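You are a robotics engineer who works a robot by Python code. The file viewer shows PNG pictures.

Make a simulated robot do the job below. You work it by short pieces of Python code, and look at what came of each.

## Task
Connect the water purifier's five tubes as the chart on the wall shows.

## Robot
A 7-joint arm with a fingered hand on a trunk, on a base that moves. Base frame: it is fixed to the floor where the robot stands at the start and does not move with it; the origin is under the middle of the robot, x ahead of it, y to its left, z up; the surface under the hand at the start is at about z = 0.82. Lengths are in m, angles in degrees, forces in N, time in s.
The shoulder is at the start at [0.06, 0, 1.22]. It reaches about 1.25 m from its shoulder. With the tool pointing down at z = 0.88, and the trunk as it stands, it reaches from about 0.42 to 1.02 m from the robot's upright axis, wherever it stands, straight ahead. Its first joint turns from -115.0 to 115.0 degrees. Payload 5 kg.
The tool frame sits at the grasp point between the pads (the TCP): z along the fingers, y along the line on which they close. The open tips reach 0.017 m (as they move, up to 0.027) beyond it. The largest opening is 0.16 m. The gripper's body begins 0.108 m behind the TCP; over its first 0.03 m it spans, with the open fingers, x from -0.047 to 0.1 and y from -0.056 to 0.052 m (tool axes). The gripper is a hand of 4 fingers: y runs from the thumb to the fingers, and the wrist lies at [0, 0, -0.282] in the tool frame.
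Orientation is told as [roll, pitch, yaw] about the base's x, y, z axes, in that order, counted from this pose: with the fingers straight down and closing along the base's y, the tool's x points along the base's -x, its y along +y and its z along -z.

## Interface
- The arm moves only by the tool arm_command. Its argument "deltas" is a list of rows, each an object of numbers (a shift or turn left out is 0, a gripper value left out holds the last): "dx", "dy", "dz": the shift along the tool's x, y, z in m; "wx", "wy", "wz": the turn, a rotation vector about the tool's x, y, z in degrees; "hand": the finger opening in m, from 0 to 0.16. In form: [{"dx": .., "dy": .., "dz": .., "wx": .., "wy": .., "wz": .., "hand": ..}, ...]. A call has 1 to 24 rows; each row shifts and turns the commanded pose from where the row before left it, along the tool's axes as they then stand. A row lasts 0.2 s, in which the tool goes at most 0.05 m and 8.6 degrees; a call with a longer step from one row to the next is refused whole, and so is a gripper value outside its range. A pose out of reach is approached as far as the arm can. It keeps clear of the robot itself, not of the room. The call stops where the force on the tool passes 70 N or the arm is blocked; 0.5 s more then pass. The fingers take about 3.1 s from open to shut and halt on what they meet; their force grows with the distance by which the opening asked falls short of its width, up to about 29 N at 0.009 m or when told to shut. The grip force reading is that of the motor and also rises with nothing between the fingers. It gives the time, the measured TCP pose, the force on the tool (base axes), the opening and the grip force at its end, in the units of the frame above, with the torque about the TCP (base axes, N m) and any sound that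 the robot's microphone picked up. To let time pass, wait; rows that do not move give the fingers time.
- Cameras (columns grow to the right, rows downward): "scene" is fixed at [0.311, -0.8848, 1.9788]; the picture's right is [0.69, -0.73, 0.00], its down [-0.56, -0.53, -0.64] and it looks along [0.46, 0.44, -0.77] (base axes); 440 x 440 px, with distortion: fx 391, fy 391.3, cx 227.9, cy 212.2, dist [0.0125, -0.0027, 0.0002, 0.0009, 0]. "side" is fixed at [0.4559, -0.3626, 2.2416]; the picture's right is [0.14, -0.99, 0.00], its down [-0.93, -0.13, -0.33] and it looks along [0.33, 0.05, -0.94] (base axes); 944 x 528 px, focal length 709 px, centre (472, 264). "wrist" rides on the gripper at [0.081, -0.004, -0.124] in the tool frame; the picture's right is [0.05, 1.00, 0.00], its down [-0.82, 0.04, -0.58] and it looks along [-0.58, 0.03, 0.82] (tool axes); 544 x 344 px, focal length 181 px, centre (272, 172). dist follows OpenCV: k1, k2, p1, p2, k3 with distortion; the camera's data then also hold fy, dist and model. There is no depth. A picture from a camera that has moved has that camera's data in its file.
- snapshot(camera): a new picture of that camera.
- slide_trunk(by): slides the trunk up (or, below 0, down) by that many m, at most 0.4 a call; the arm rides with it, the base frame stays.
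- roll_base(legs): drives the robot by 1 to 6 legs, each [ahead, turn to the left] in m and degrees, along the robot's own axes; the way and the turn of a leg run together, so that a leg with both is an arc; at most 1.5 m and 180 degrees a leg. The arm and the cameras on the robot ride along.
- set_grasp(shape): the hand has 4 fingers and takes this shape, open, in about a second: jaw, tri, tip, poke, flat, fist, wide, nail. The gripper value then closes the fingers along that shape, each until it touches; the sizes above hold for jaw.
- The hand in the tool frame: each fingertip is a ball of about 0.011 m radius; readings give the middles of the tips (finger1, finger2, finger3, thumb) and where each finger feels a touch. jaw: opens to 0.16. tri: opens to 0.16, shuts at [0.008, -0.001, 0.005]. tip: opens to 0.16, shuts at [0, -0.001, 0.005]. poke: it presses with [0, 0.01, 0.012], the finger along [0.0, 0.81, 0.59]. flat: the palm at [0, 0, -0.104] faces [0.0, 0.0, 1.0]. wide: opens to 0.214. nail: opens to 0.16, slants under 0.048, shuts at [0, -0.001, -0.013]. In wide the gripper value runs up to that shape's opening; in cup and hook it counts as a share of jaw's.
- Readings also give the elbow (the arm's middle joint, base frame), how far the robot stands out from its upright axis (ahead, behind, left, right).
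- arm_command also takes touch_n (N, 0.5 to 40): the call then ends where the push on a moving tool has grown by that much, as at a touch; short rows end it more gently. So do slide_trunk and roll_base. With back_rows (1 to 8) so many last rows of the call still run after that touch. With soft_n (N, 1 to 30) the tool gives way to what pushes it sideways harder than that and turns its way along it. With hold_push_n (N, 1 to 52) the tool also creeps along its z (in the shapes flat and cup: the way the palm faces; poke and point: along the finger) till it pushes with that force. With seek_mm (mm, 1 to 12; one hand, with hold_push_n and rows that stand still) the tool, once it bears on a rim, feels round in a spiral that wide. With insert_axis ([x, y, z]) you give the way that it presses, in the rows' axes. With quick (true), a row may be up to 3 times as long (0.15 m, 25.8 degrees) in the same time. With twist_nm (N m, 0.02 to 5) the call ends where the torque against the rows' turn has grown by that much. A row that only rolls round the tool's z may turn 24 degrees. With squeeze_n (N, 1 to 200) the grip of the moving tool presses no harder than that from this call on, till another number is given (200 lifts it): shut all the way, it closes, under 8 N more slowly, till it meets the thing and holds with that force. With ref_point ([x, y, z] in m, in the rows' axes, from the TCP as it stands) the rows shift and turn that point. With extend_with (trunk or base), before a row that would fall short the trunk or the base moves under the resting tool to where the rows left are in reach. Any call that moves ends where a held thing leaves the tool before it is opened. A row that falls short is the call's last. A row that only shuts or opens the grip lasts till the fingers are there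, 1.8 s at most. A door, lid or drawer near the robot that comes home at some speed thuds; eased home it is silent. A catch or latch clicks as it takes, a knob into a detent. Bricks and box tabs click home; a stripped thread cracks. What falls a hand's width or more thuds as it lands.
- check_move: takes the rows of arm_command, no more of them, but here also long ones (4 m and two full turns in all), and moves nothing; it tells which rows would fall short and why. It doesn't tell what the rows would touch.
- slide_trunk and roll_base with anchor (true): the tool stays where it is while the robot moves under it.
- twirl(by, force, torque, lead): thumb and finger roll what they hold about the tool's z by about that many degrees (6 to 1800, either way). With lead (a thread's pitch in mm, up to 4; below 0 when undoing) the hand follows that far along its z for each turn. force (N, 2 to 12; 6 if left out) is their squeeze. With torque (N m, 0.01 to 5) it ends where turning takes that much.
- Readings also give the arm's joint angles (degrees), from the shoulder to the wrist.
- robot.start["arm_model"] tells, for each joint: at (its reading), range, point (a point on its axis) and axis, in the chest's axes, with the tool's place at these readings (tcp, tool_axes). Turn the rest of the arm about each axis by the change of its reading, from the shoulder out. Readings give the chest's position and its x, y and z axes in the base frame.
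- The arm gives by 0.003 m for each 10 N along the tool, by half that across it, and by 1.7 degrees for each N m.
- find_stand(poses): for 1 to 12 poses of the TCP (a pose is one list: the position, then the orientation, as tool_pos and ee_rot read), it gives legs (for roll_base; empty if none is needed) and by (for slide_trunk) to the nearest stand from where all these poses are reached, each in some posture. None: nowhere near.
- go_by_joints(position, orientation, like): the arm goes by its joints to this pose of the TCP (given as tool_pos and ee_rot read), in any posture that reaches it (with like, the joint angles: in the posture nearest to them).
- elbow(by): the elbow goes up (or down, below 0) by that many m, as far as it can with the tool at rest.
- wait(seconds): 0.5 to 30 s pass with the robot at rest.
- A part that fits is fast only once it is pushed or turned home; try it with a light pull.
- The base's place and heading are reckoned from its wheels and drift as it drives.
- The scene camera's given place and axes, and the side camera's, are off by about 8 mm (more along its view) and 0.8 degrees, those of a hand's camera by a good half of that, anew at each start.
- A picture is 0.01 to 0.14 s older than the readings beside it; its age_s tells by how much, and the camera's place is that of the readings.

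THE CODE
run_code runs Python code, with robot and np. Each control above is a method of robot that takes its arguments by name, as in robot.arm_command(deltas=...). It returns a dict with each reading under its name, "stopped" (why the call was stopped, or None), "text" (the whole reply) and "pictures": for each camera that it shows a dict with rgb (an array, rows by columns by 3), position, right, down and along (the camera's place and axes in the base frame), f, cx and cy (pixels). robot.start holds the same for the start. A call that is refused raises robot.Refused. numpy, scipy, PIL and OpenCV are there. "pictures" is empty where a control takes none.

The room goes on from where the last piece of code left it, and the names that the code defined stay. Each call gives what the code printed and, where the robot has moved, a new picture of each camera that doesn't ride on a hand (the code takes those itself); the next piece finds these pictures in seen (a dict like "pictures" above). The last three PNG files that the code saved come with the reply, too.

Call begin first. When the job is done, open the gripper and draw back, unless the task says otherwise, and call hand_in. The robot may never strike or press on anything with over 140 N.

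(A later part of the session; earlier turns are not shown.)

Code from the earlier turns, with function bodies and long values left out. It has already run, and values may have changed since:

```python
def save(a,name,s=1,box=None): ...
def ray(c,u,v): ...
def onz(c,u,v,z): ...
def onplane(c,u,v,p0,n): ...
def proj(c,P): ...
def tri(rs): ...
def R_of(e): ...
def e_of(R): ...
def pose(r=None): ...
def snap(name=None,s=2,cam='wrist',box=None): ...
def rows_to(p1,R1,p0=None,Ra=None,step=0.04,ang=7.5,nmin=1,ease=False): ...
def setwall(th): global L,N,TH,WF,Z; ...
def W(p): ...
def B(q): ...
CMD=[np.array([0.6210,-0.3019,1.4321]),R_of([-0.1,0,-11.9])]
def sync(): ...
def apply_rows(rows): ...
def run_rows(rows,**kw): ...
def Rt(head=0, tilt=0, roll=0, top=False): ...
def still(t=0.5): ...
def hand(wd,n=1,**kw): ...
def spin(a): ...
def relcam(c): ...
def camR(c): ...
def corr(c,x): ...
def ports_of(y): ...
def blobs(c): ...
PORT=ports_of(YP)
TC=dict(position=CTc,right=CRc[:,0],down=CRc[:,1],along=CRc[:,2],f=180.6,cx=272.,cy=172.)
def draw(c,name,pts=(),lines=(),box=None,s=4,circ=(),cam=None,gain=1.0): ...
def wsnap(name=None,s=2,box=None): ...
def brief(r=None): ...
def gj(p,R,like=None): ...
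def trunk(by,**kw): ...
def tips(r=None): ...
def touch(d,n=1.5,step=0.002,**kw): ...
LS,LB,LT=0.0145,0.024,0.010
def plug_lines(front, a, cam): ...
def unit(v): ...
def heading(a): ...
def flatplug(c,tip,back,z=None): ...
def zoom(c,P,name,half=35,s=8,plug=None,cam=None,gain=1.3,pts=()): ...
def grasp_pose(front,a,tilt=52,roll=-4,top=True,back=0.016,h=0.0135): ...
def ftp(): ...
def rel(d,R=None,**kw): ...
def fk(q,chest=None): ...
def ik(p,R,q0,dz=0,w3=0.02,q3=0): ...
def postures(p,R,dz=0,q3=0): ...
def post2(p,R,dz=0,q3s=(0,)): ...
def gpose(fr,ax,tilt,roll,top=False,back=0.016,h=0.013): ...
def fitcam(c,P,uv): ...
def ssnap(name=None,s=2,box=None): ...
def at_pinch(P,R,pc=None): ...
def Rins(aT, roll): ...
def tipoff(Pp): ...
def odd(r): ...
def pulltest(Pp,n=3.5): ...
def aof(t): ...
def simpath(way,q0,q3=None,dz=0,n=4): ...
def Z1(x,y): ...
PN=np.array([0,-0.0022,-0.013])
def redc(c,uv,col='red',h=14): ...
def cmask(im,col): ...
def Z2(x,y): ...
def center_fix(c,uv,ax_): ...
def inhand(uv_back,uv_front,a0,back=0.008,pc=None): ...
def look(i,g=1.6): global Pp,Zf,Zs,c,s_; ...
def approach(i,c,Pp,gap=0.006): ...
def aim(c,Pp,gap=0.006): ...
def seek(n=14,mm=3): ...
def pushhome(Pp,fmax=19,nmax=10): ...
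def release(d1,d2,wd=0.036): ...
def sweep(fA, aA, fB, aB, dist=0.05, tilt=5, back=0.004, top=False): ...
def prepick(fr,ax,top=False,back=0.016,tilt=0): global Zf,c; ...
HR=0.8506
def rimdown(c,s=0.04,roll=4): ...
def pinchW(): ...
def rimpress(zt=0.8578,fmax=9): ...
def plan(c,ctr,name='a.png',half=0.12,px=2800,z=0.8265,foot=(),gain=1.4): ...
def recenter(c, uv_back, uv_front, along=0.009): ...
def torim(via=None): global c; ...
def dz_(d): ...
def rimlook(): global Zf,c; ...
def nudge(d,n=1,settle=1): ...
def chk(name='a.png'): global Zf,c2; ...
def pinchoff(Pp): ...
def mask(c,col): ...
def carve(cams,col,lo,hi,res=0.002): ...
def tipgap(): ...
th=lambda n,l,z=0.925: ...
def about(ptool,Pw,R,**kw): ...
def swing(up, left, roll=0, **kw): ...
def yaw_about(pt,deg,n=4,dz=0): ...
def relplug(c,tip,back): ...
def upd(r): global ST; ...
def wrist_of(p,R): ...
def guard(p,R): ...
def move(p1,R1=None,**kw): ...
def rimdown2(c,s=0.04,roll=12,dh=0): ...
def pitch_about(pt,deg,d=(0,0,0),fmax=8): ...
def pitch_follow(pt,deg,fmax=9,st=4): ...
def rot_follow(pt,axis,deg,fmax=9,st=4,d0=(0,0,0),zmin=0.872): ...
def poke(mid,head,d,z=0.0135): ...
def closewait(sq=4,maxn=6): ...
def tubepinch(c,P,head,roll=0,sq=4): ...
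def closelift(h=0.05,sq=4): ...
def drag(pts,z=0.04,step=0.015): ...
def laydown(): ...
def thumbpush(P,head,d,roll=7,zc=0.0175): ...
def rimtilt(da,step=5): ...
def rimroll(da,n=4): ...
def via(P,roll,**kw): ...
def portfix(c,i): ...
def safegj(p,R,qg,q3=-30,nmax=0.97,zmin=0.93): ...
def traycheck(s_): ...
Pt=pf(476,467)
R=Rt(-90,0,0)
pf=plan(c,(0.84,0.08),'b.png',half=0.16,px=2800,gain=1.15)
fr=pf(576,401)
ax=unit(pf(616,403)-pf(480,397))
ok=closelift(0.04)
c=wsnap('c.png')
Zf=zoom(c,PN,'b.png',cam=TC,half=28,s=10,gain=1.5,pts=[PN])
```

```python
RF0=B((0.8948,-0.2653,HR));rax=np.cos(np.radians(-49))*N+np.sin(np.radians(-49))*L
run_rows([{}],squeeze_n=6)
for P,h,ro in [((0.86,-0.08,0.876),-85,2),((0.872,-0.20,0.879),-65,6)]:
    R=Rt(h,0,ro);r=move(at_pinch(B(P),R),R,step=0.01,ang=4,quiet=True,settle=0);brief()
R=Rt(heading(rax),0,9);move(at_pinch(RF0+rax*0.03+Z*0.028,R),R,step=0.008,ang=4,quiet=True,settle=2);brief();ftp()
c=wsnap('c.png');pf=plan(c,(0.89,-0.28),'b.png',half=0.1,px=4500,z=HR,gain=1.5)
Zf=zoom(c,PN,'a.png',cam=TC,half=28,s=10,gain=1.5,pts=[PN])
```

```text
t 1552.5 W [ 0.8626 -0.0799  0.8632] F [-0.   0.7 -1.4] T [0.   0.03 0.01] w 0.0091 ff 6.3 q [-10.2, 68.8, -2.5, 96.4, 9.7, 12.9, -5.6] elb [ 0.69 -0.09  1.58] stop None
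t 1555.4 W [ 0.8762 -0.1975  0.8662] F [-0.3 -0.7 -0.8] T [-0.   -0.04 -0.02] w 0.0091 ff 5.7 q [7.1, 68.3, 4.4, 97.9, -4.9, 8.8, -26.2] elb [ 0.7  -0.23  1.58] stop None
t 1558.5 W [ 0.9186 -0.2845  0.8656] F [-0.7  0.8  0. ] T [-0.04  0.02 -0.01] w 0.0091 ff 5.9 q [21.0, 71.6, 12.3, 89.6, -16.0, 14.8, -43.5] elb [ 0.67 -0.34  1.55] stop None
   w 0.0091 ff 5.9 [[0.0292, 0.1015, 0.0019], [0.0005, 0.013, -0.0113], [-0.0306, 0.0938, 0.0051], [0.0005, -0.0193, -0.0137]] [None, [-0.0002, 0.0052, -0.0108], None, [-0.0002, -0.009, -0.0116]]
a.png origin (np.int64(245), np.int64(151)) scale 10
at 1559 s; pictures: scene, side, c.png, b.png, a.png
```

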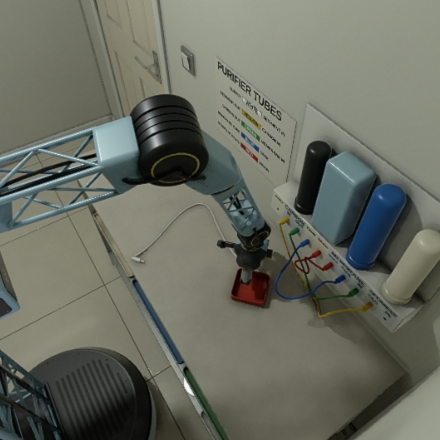

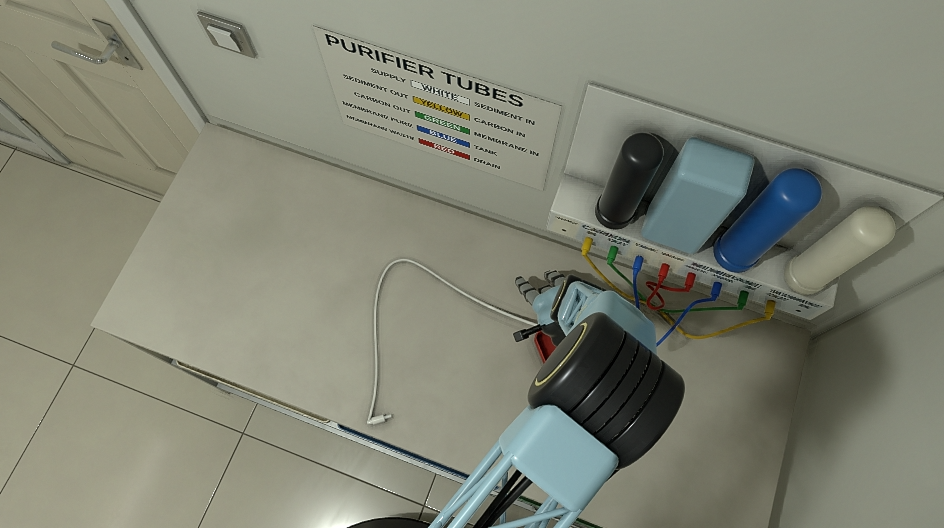

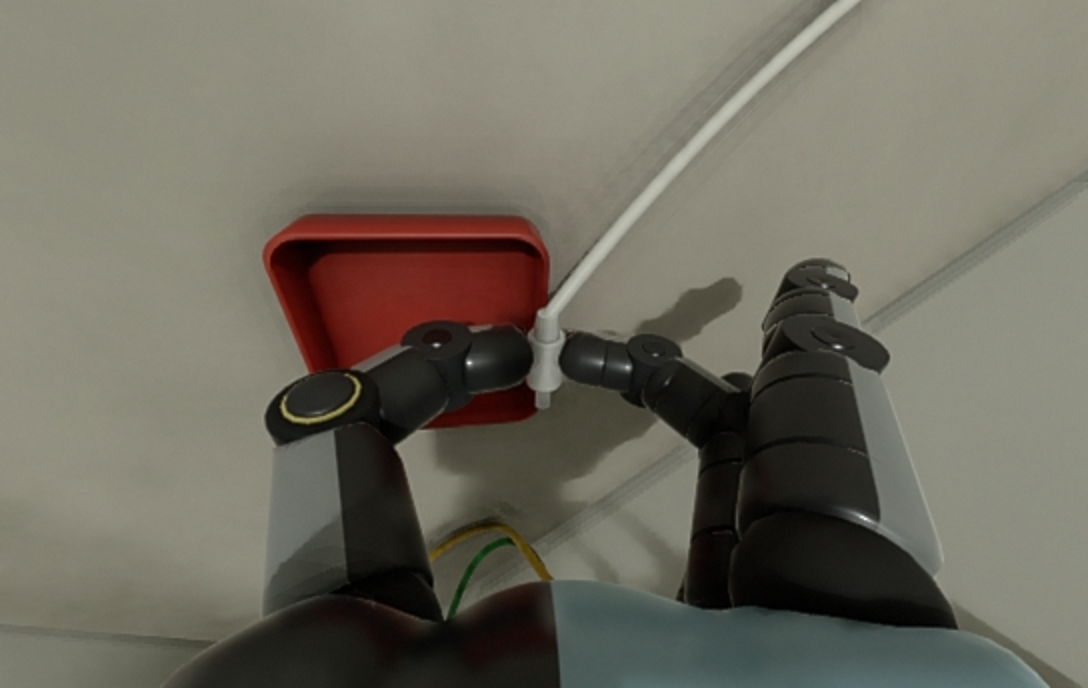

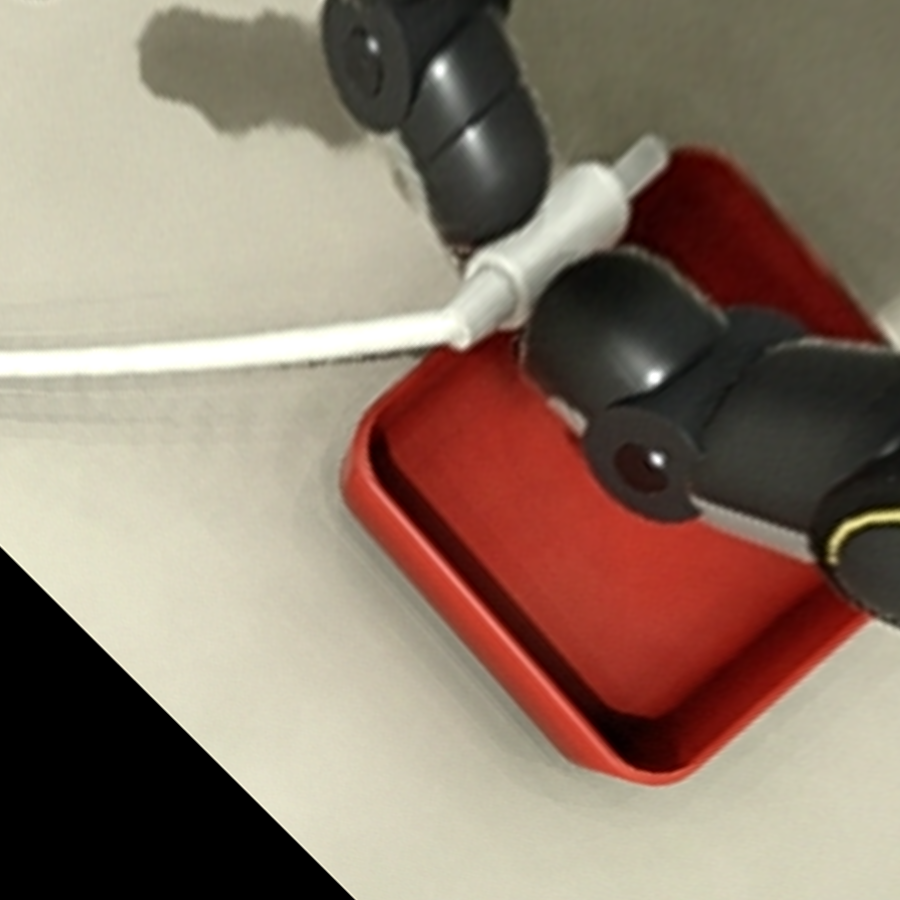

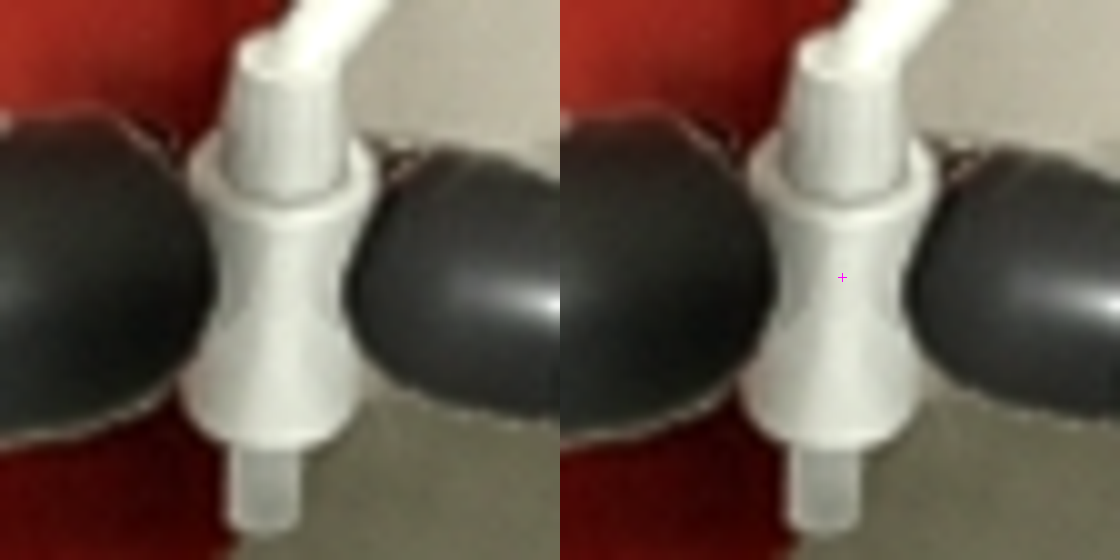

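```python
RF0=pf(424,364);RF0[2]=HR;R1_=pf(672,157);R1_[2]=HR;rax=unit(R1_-RF0);print(W(RF0),heading(rax))
draw(c,'a.png',pts=[RF0+rax*s for s in(-0.012,-0.006,0,0.006,0.06,0.07)],box=(240,100,310,220),s=8,gain=1.5)
rimdown2(c,0.02,9);brief();rimlook();c=wsnap('c.png')
```

```text
[ 0.9091 -0.2742  0.8506] -50.149010146330234
True lat -0.0012 z 0.8562
   w 0.0089 ff 6.0 [[0.0292, 0.1015, 0.0019], [0.0, 0.0134, -0.0126], [-0.0306, 0.0938, 0.0051], [0.0005, -0.0193, -0.0137]] [None, [0.0002, 0.0049, -0.0112], None, [0.0002, -0.0097, -0.0116]]
t 1562.2 W [ 0.9238 -0.289   0.8486] F [0.  0.3 0.6] T [ 0.03 -0.    0.  ] w 0.0089 ff 6.0 q [20.9, 73.6, 12.1, 87.5, -15.7, 14.8, -43.1] elb [ 0.68 -0.34  1.54] stop stopped in row 13: the force on the tool changed by as much as was asked; the commanded pose now lies on the row's line, as far along as the tool got
b.png origin (np.int64(248), np.int64(154)) scale 11
at 1562 s; pictures: scene, side, a.png, b.png, c.png
```

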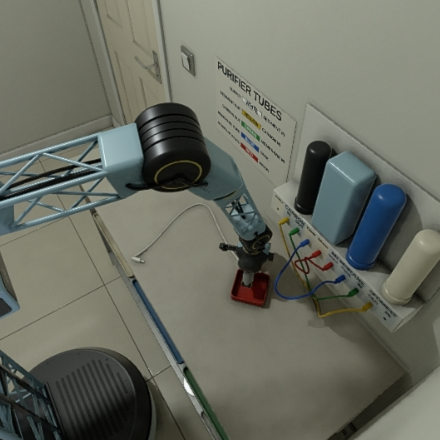

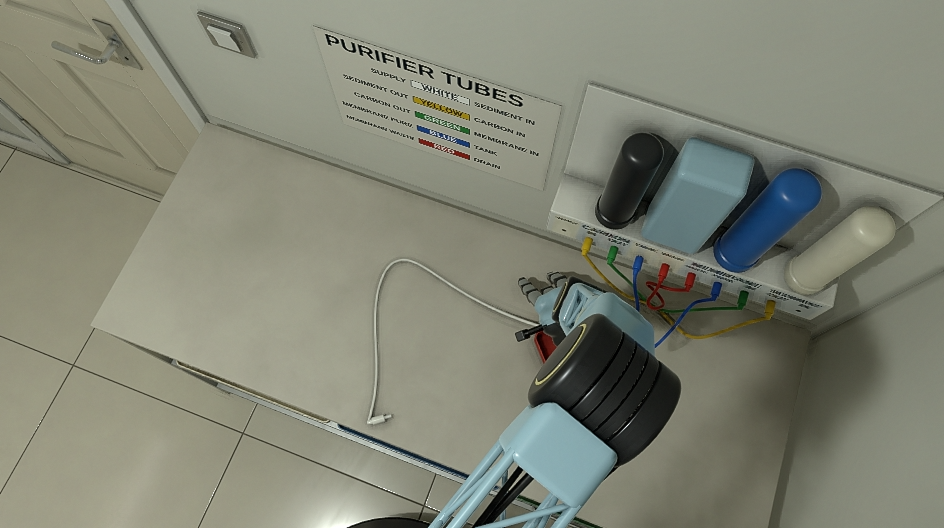

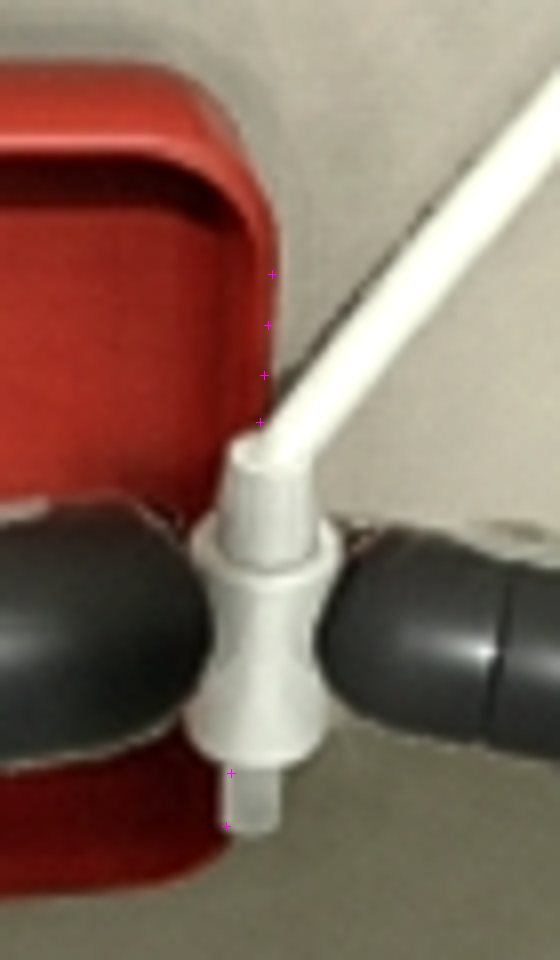

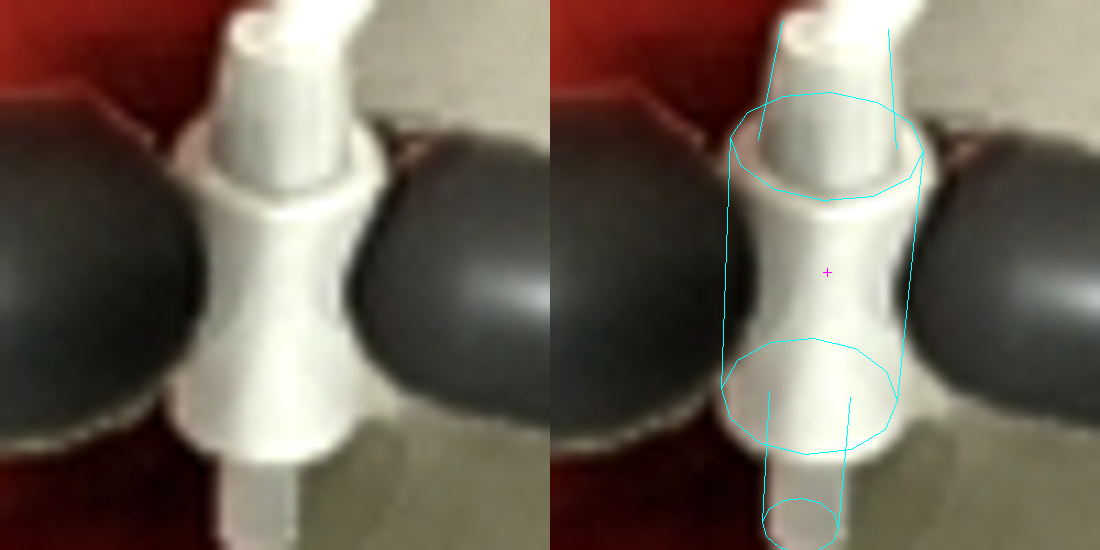

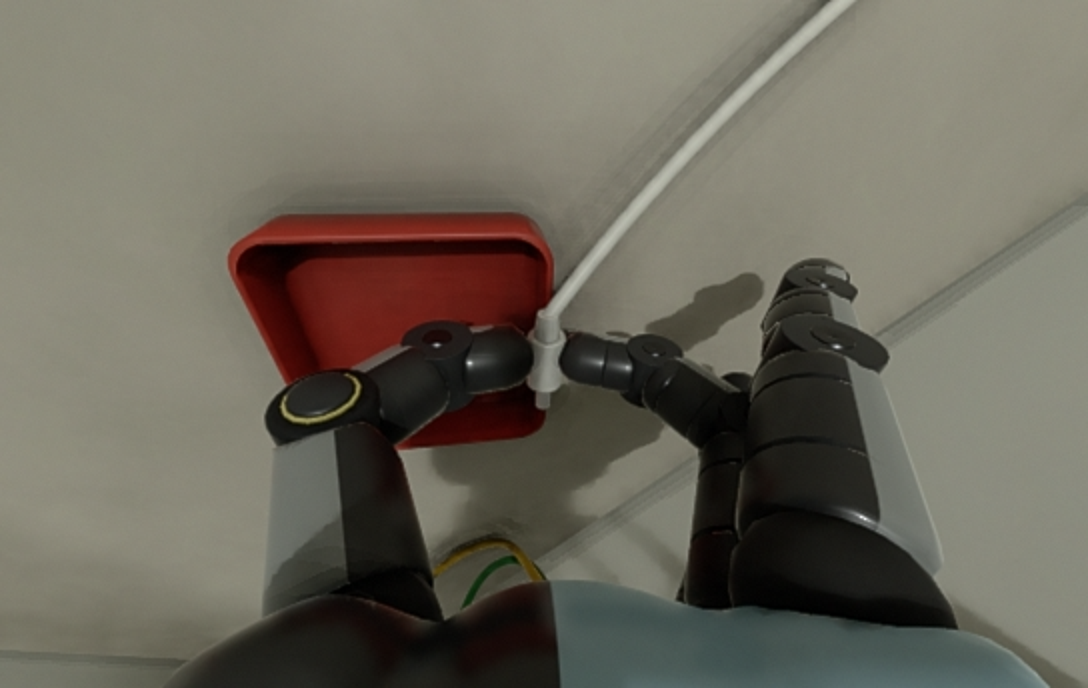

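```python
run_rows([{},{}],squeeze_n=1.5);dz_(-0.002);ftp()
ok=rimtilt(-20);print(ok);rimlook();c=wsnap('c.png');print(W(pinchW()))
```

```text
w 0.0099 ff 1.5 [[0.0297, 0.1157, -0.0067], [-0.0006, 0.0139, -0.0122], [-0.03, 0.116, -0.0077], [0.0005, -0.0193, -0.0137]] [None, [0.0002, 0.005, -0.011], None, [-0.0003, -0.0087, -0.0118]]
   tilt 10.5 z 0.8607 F [-0.6  0.6  2.3] 0.01 [16.5, 72.4, 7.3, 90.3, -15.2, 8.4, -39.8] elb l -0.30
   tilt 13.7 z 0.8607 F [-0.4  0.2  1.7] 0.01 [11.2, 71.6, 1.7, 93.0, -13.7, 1.9, -36.4] elb l -0.26
   tilt 17.5 z 0.8612 F [-0.8  0.2  3.1] 0.01 [4.2, 71.7, -5.1, 95.2, -10.7, -3.9, -33.4] elb l -0.21
   tilt 21.9 z 0.8612 F [-0.   0.1  2.4] 0.0099 [-2.1, 72.5, -11.0, 97.2, -6.6, -9.4, -31.1] elb l -0.16
   w 0.0099 ff 1.6 [[0.0302, 0.1203, -0.0111], [-0.0006, 0.0139, -0.0122], [-0.0307, 0.1168, -0.0093], [0.0005, -0.0193, -0.0137]] [None, [-0.0003, 0.0052, -0.0109], None, [0.0006, -0.009, -0.0119]]
True
b.png origin (np.int64(248), np.int64(154)) scale 11
[ 0.9214 -0.2922  0.8613]
at 1567 s; pictures: scene, side, b.png, c.png
```

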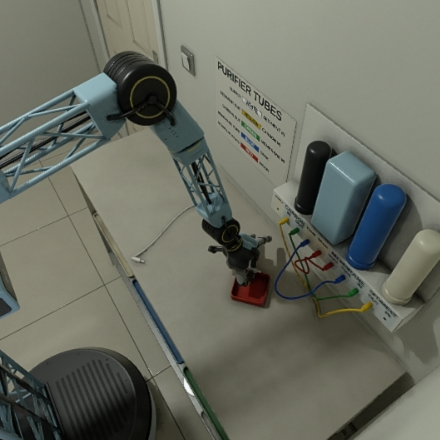

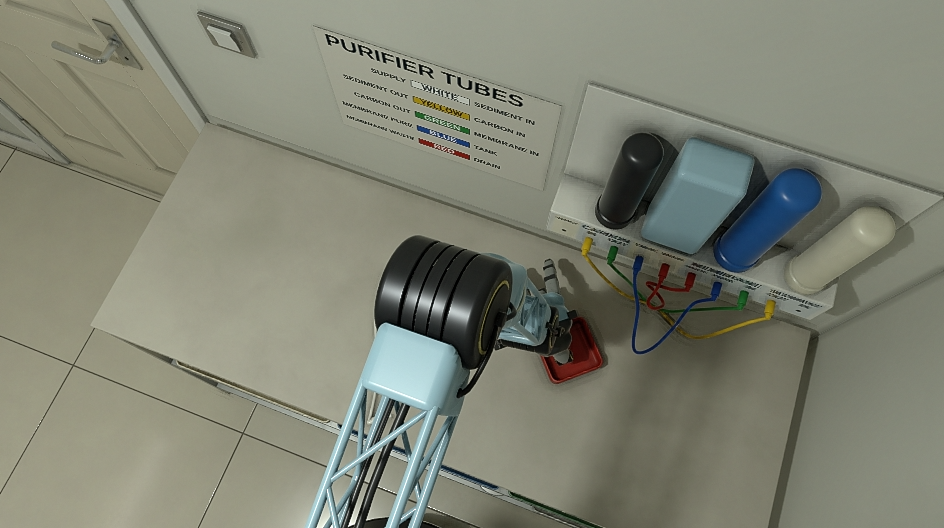

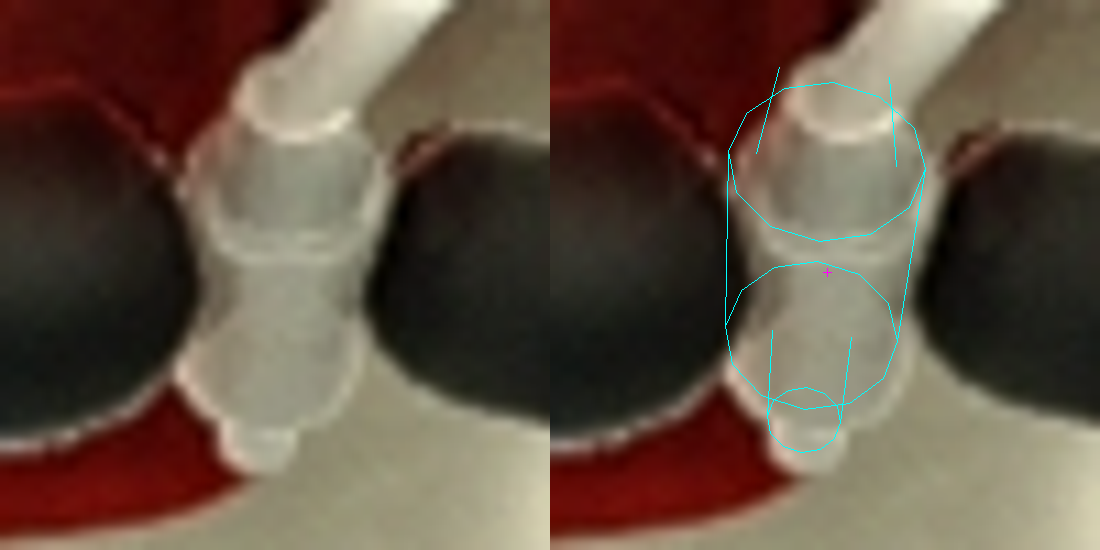

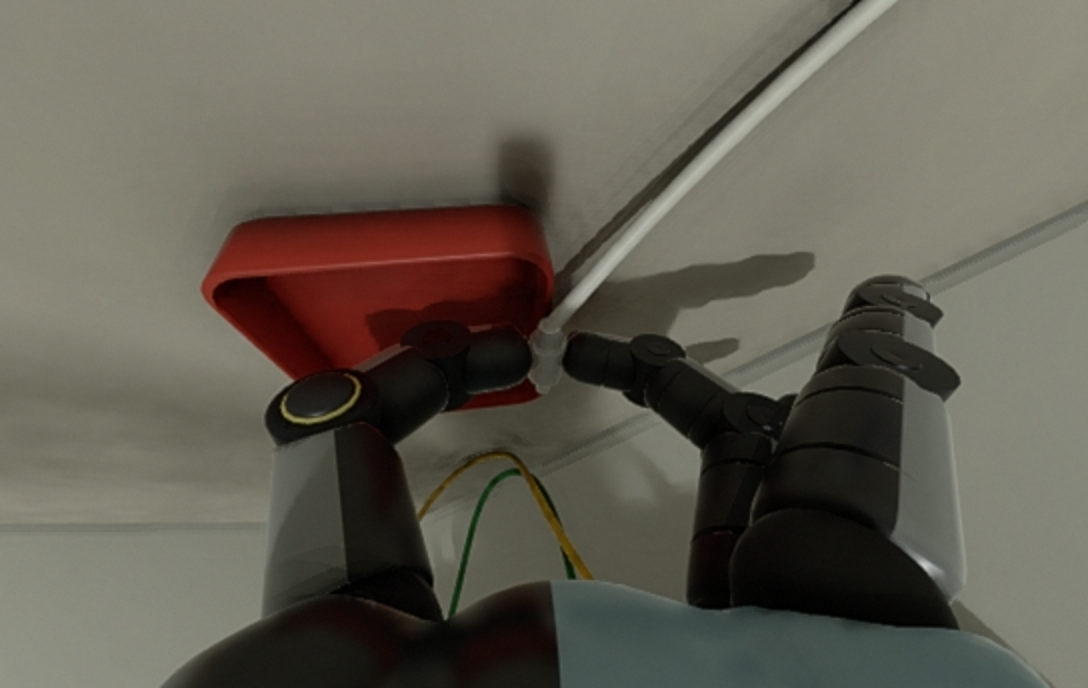

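```python
dz_(-0.0012);ok=rimtilt(-14)
if ok:
    dz_(-0.0012);ok=rimtilt(-13)
print(ok);rimlook();c=wsnap('c.png');print(W(pinchW()))
```

```text
tilt 26.0 z 0.8595 F [0.1 1.  3.1] 0.0099 [-7.9, 74.1, -16.1, 98.5, -2.2, -13.5, -29.5] elb l -0.12
   tilt 30.8 z 0.8606 F [ 0.9 -0.   2.9] 0.0098 [-14.3, 76.4, -21.5, 99.5, 3.6, -17.0, -28.1] elb l -0.06
   tilt 34.9 z 0.8598 F [0.9 0.2 3.8] 0.0099 [-19.4, 79.0, -25.6, 100.1, 9.0, -19.5, -27.2] elb l -0.02
   w 0.0099 ff 0.9 [[0.0302, 0.1203, -0.0111], [-0.0006, 0.0139, -0.0122], [-0.0307, 0.1168, -0.0093], [0.0005, -0.0193, -0.0137]] [None, [0.0019, 0.0057, -0.0107], None, [0.001, -0.0092, -0.0124]]
   tilt 39.3 z 0.8572 F [1.1 0.  2.4] 0.0099 [-24.6, 82.2, -29.6, 100.3, 14.9, -21.3, -26.5] elb l 0.01
   tilt 43.2 z 0.8576 F [0.1 0.3 2.3] 0.0101 [-29.1, 85.4, -32.9, 100.1, 20.7, -22.1, -25.9] elb l 0.05
   tilt 47.6 z 0.8574 F [-0.   0.7  0.8] 0.01 [-34.1, 89.2, -36.4, 99.8, 27.5, -22.3, -25.5] elb l 0.09
   w 0.01 ff 1.8 [[0.0302, 0.1203, -0.0111], [-0.0006, 0.0139, -0.0122], [-0.0307, 0.1168, -0.0093], [-0.0001, -0.0199, -0.0128]] [None, [-0.0008, 0.0064, -0.0115], None, [-0.0003, -0.0087, -0.013]]
True
b.png origin (np.int64(248), np.int64(154)) scale 11
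[ 0.921  -0.2908  0.8554]
at 1573 s; pictures: scene, side, b.png, c.png
```

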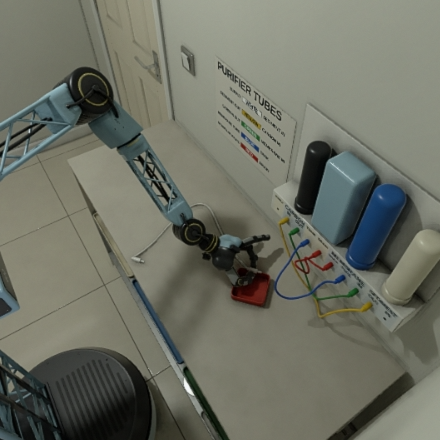

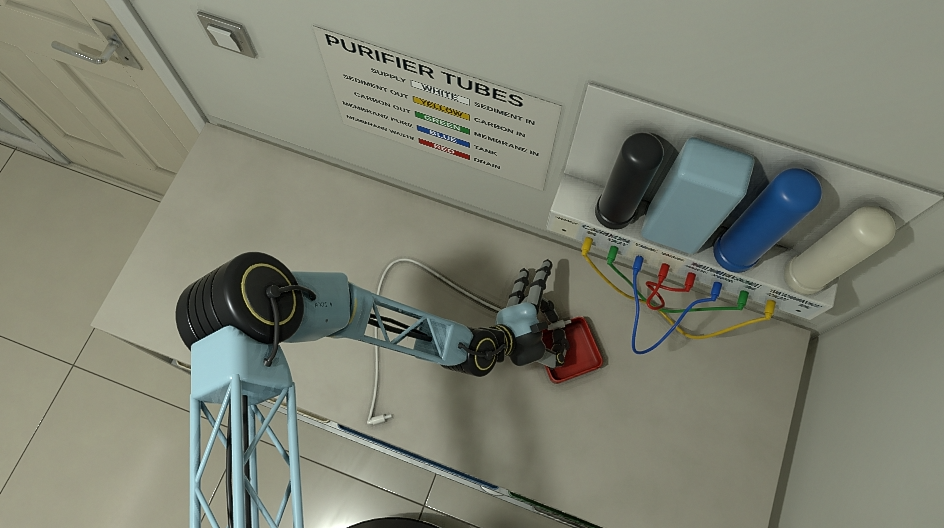

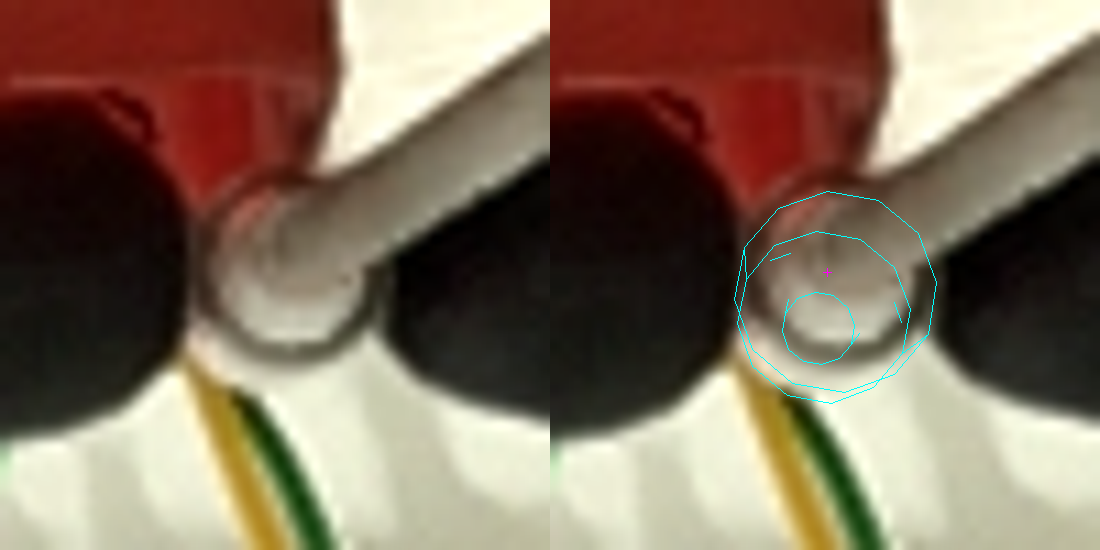

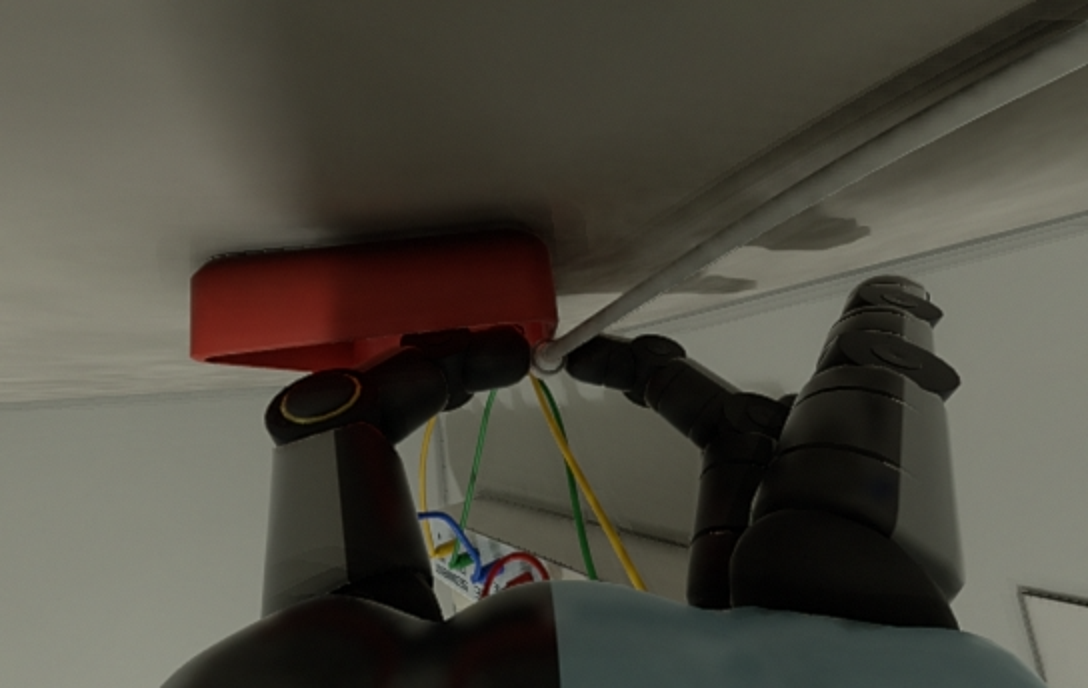

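```python
r=run_rows([{},{}],squeeze_n=18);still(0.6);ftp();sync()
r=touch(B((0,0.004,0.025)),3,step=0.004);brief()
R=Rt(-25,46,0);r=move(at_pinch(B((0.92,-0.26,0.94)),R),R,step=0.01,ang=4,quiet=True,settle=2);brief();ftp()
c=wsnap('c.png');Zf=zoom(c,PN,'b.png',cam=TC,half=25,s=11,gain=1.7,pts=[PN])
```

```text
w 0.0078 ff 17.9 [[0.0302, 0.1066, 0.0002], [0.0003, 0.0131, -0.0119], [-0.0307, 0.0946, 0.0038], [-0.0002, -0.0178, -0.0139]] [None, [0.0003, 0.006, -0.0118], None, [0.0005, -0.009, -0.0133]]
t 1576.6 W [ 0.9291 -0.2924  0.872 ] F [-0.7  0.3  0.4] T [ 0.02  0.01 -0.01] w 0.0077 ff 17.9 q [-34.7, 86.6, -36.8, 102.2, 26.6, -22.2, -25.7] elb [0.64 0.09 1.43] stop None
t 1578.6 W [ 0.9293 -0.2619  0.9327] F [ 0.5 -1.  -0.1] T [-0.02 -0.01  0.01] w 0.0077 ff 17.8 q [-33.5, 78.9, -37.1, 111.8, 3.5, -35.9, -33.8] elb [0.65 0.08 1.5 ] stop None
   w 0.0077 ff 17.8 [[0.0298, 0.1062, 0.0004], [0.0003, 0.0131, -0.0119], [-0.0302, 0.0949, 0.0054], [-0.0002, -0.0178, -0.0139]] [None, [-0.0005, 0.0064, -0.012], None, [-0.0003, -0.0088, -0.0127]]
b.png origin (np.int64(248), np.int64(154)) scale 11
at 1579 s; pictures: scene, side, c.png, b.png
```

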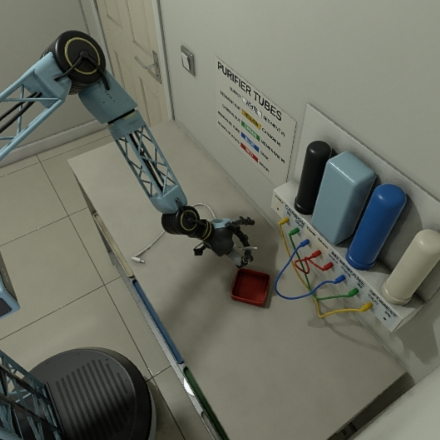

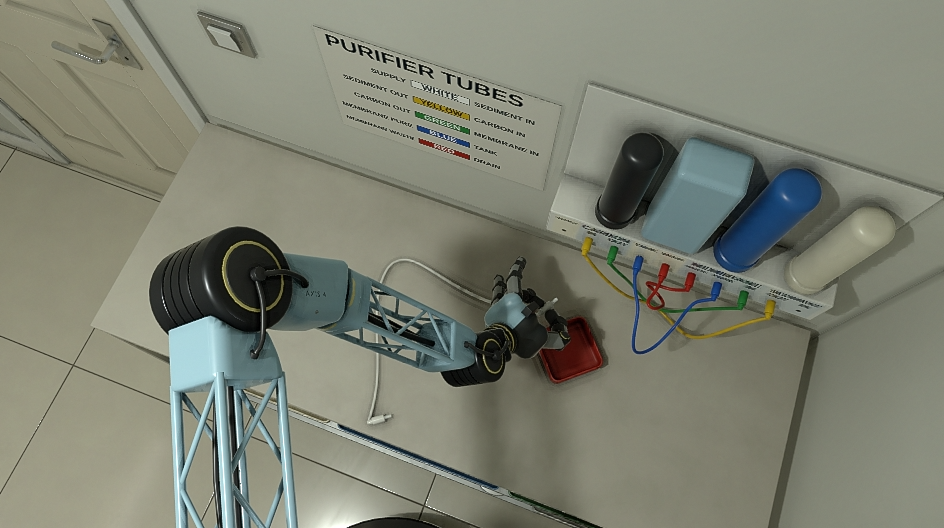

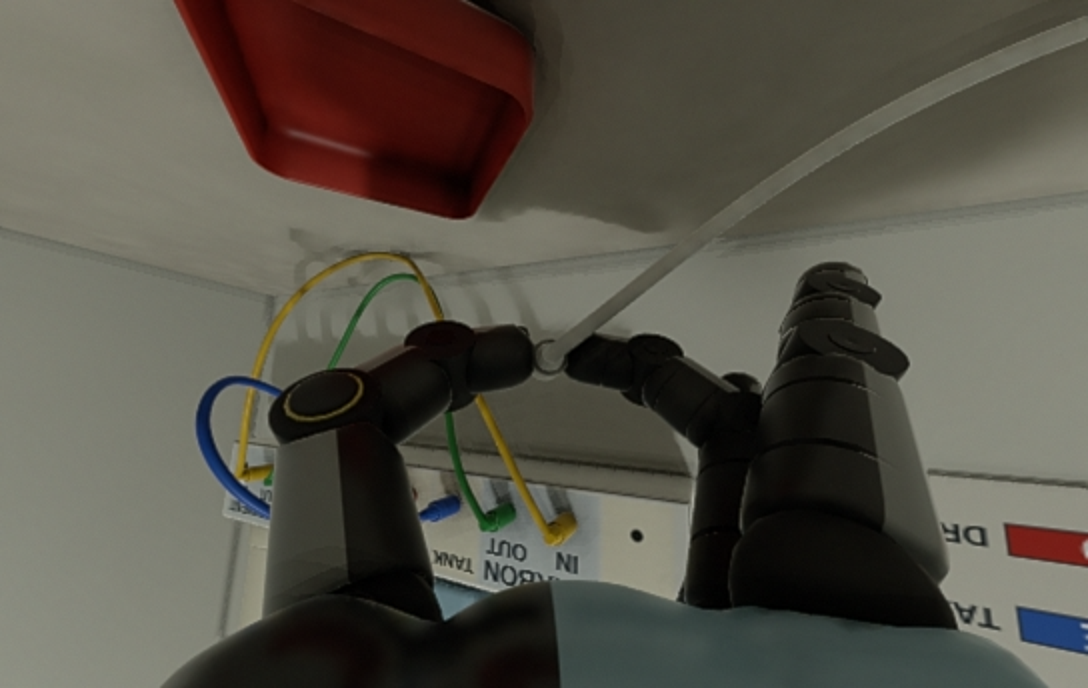

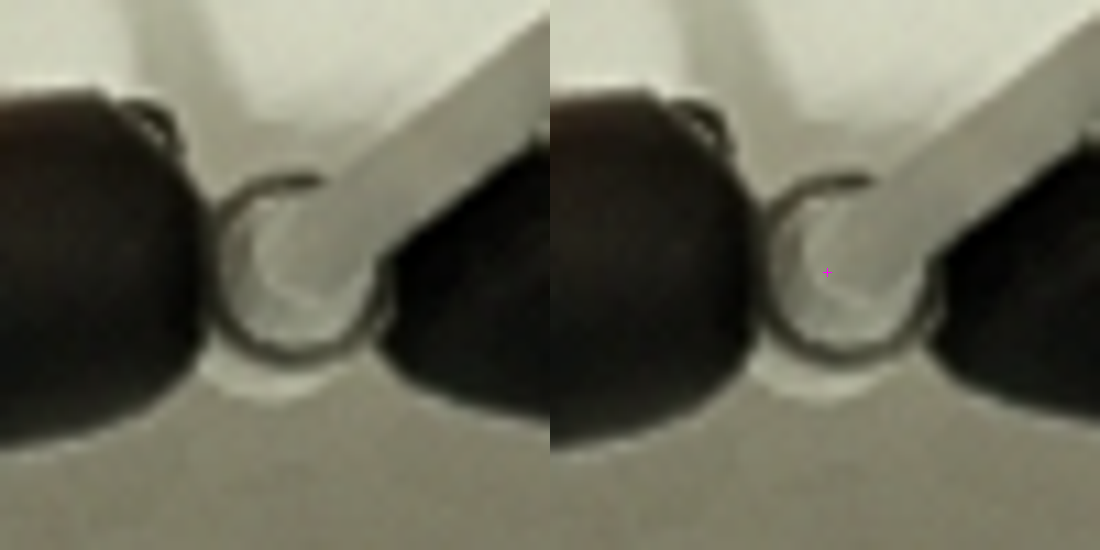

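```python
frT,aT=inhand(Zf(297,270),Zf(274,316),aof(46),back=0.007);tipT=frT+aT*LS
for P,ro in [((0.92,-0.25,1.01),-12),((0.93,-0.245,1.05),-45),((0.95,-0.245,1.047),-60)]:
    r=via(P,ro,step=0.012)
    if r['stopped'] or np.linalg.norm(r['wrist_force'])>4: break
ftp();c=wsnap('c.png');Zf=zoom(c,PN,'b.png',cam=TC,half=25,s=11,gain=1.7,plug=(frT,aT))
```

```text
front [-0.013  -0.0018 -0.0019] axis [-0.7252 -0.0299  0.6879] t=43.5
t 1580.2 W [ 0.928  -0.2495  1.0012] F [ 0.   0.  -0.2] T [ 0.   -0.01 -0.01] w 0.0077 ff 17.7 q [-34.9, 74.2, -44.4, 118.2, -17.0, -46.2, -45.7] elb [0.64 0.08 1.54] stop None
t 1582.3 W [ 0.9369 -0.2504  1.0456] F [ 0.7  0.7 -0.3] T [ 0.01  0.   -0.01] w 0.0077 ff 18.1 q [-56.5, 88.9, -58.1, 116.1, -0.1, -23.8, -55.7] elb [0.53 0.22 1.43] stop None
t 1584.1 W [ 0.9576 -0.2509  1.0428] F [ 0.1  0.2 -0.7] T [-0.    0.01 -0.03] w 0.0077 ff 18.1 q [-61.3, 97.4, -62.1, 110.8, 17.7, -12.5, -73.9] elb [0.49 0.24 1.34] stop None
   w 0.0077 ff 18.1 [[0.0298, 0.1062, 0.0004], [0.0003, 0.0131, -0.0119], [-0.0302, 0.0949, 0.0054], [-0.0002, -0.0178, -0.0139]] [None, [-0.0004, 0.0055, -0.0126], None, [-0.0002, -0.009, -0.0133]]
b.png origin (np.int64(248), np.int64(154)) scale 11
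at 1584 s; pictures: scene, side, c.png, b.png
```

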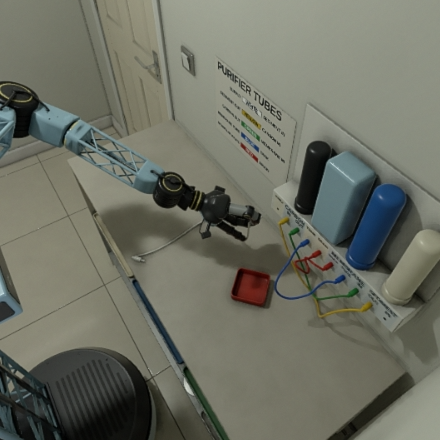

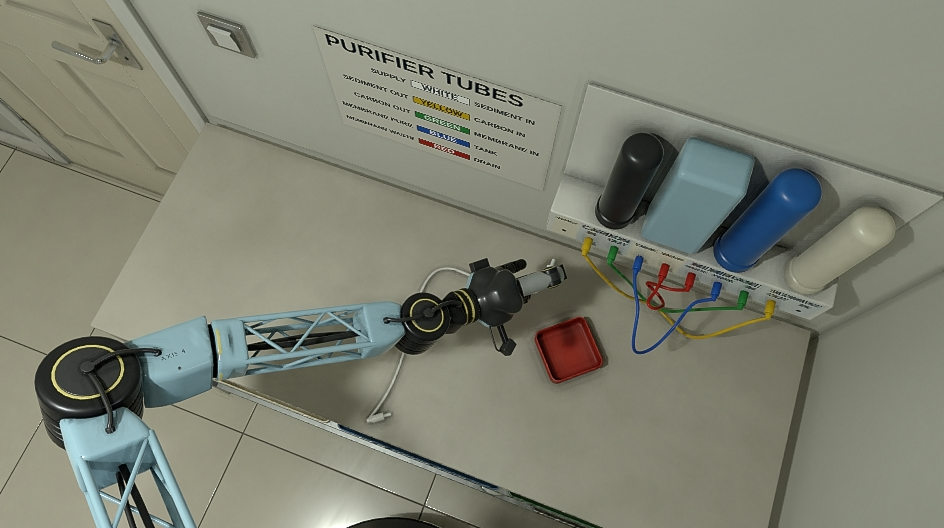

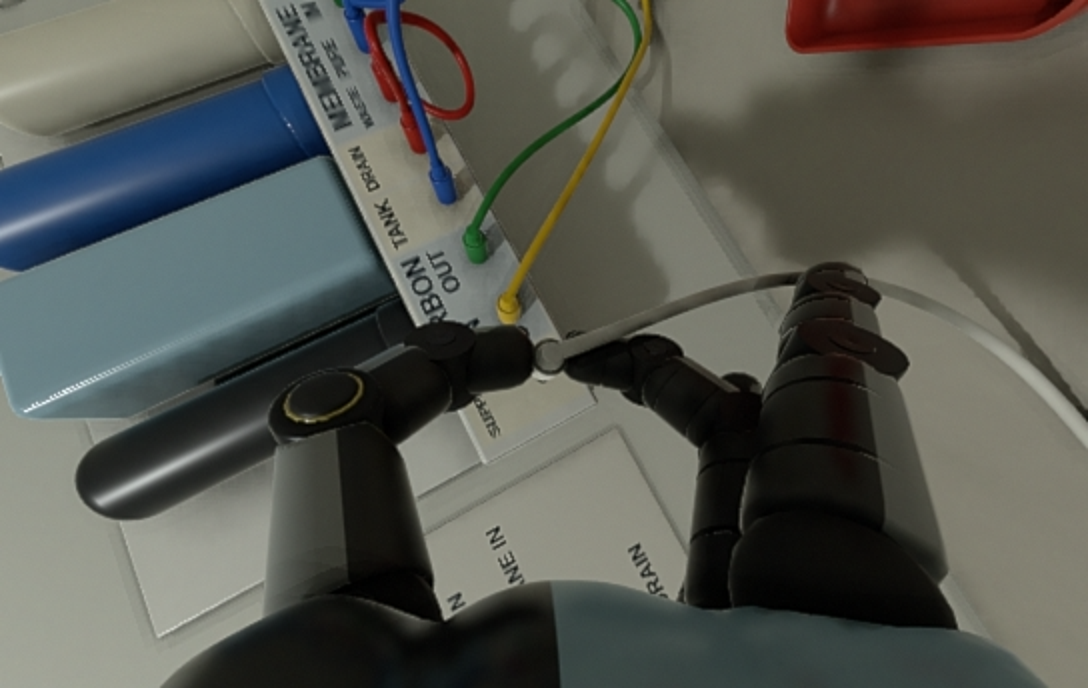

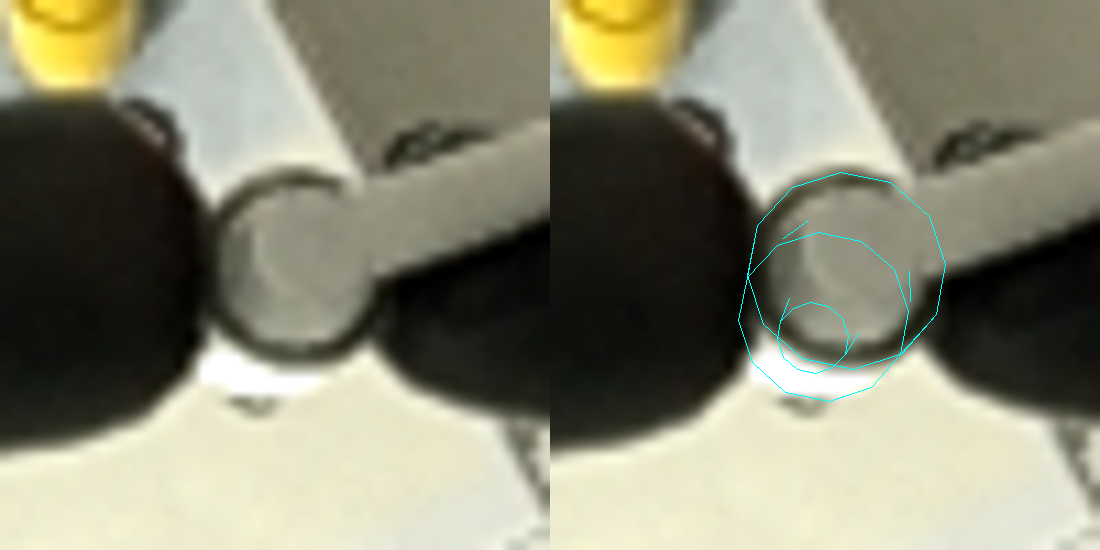

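```python
R=Rins(aT,-60)
tg=PORT[0]-N*0.018-R@tipT+R@np.array([0.008,0,0.008])*1.0
tg-=N*((tg+R@tipT-PORT[0])@N+0.018)
r=touch(tg-CMD[0],3,step=0.004);brief();run_rows([{},{}])
look(0,1.3)
print(blobs(c),proj(c,PORT[0]))
```

```text
t 1586.9 W [ 0.9997 -0.2635  1.0355] F [0.2 0.6 0.4] T [ 0.02  0.   -0.03] w 0.0077 ff 18.2 q [-57.0, 98.5, -63.7, 104.6, 16.7, -10.4, -74.1] elb [0.52 0.22 1.33] stop None
ports []
tip-port [-18.   -9.7  -4.1]
a.png origin (np.int64(248), np.int64(154)) scale 11
c.png origin (np.int64(541), np.int64(216)) scale 9
[[236.611  111.2612   8.6602]
 [272.9399 197.0038  37.2646]
 [327.7353 295.1463  11.4866]] [271.7308 196.4591]
at 1587 s; pictures: scene, side, b.png, a.png, c.png
```

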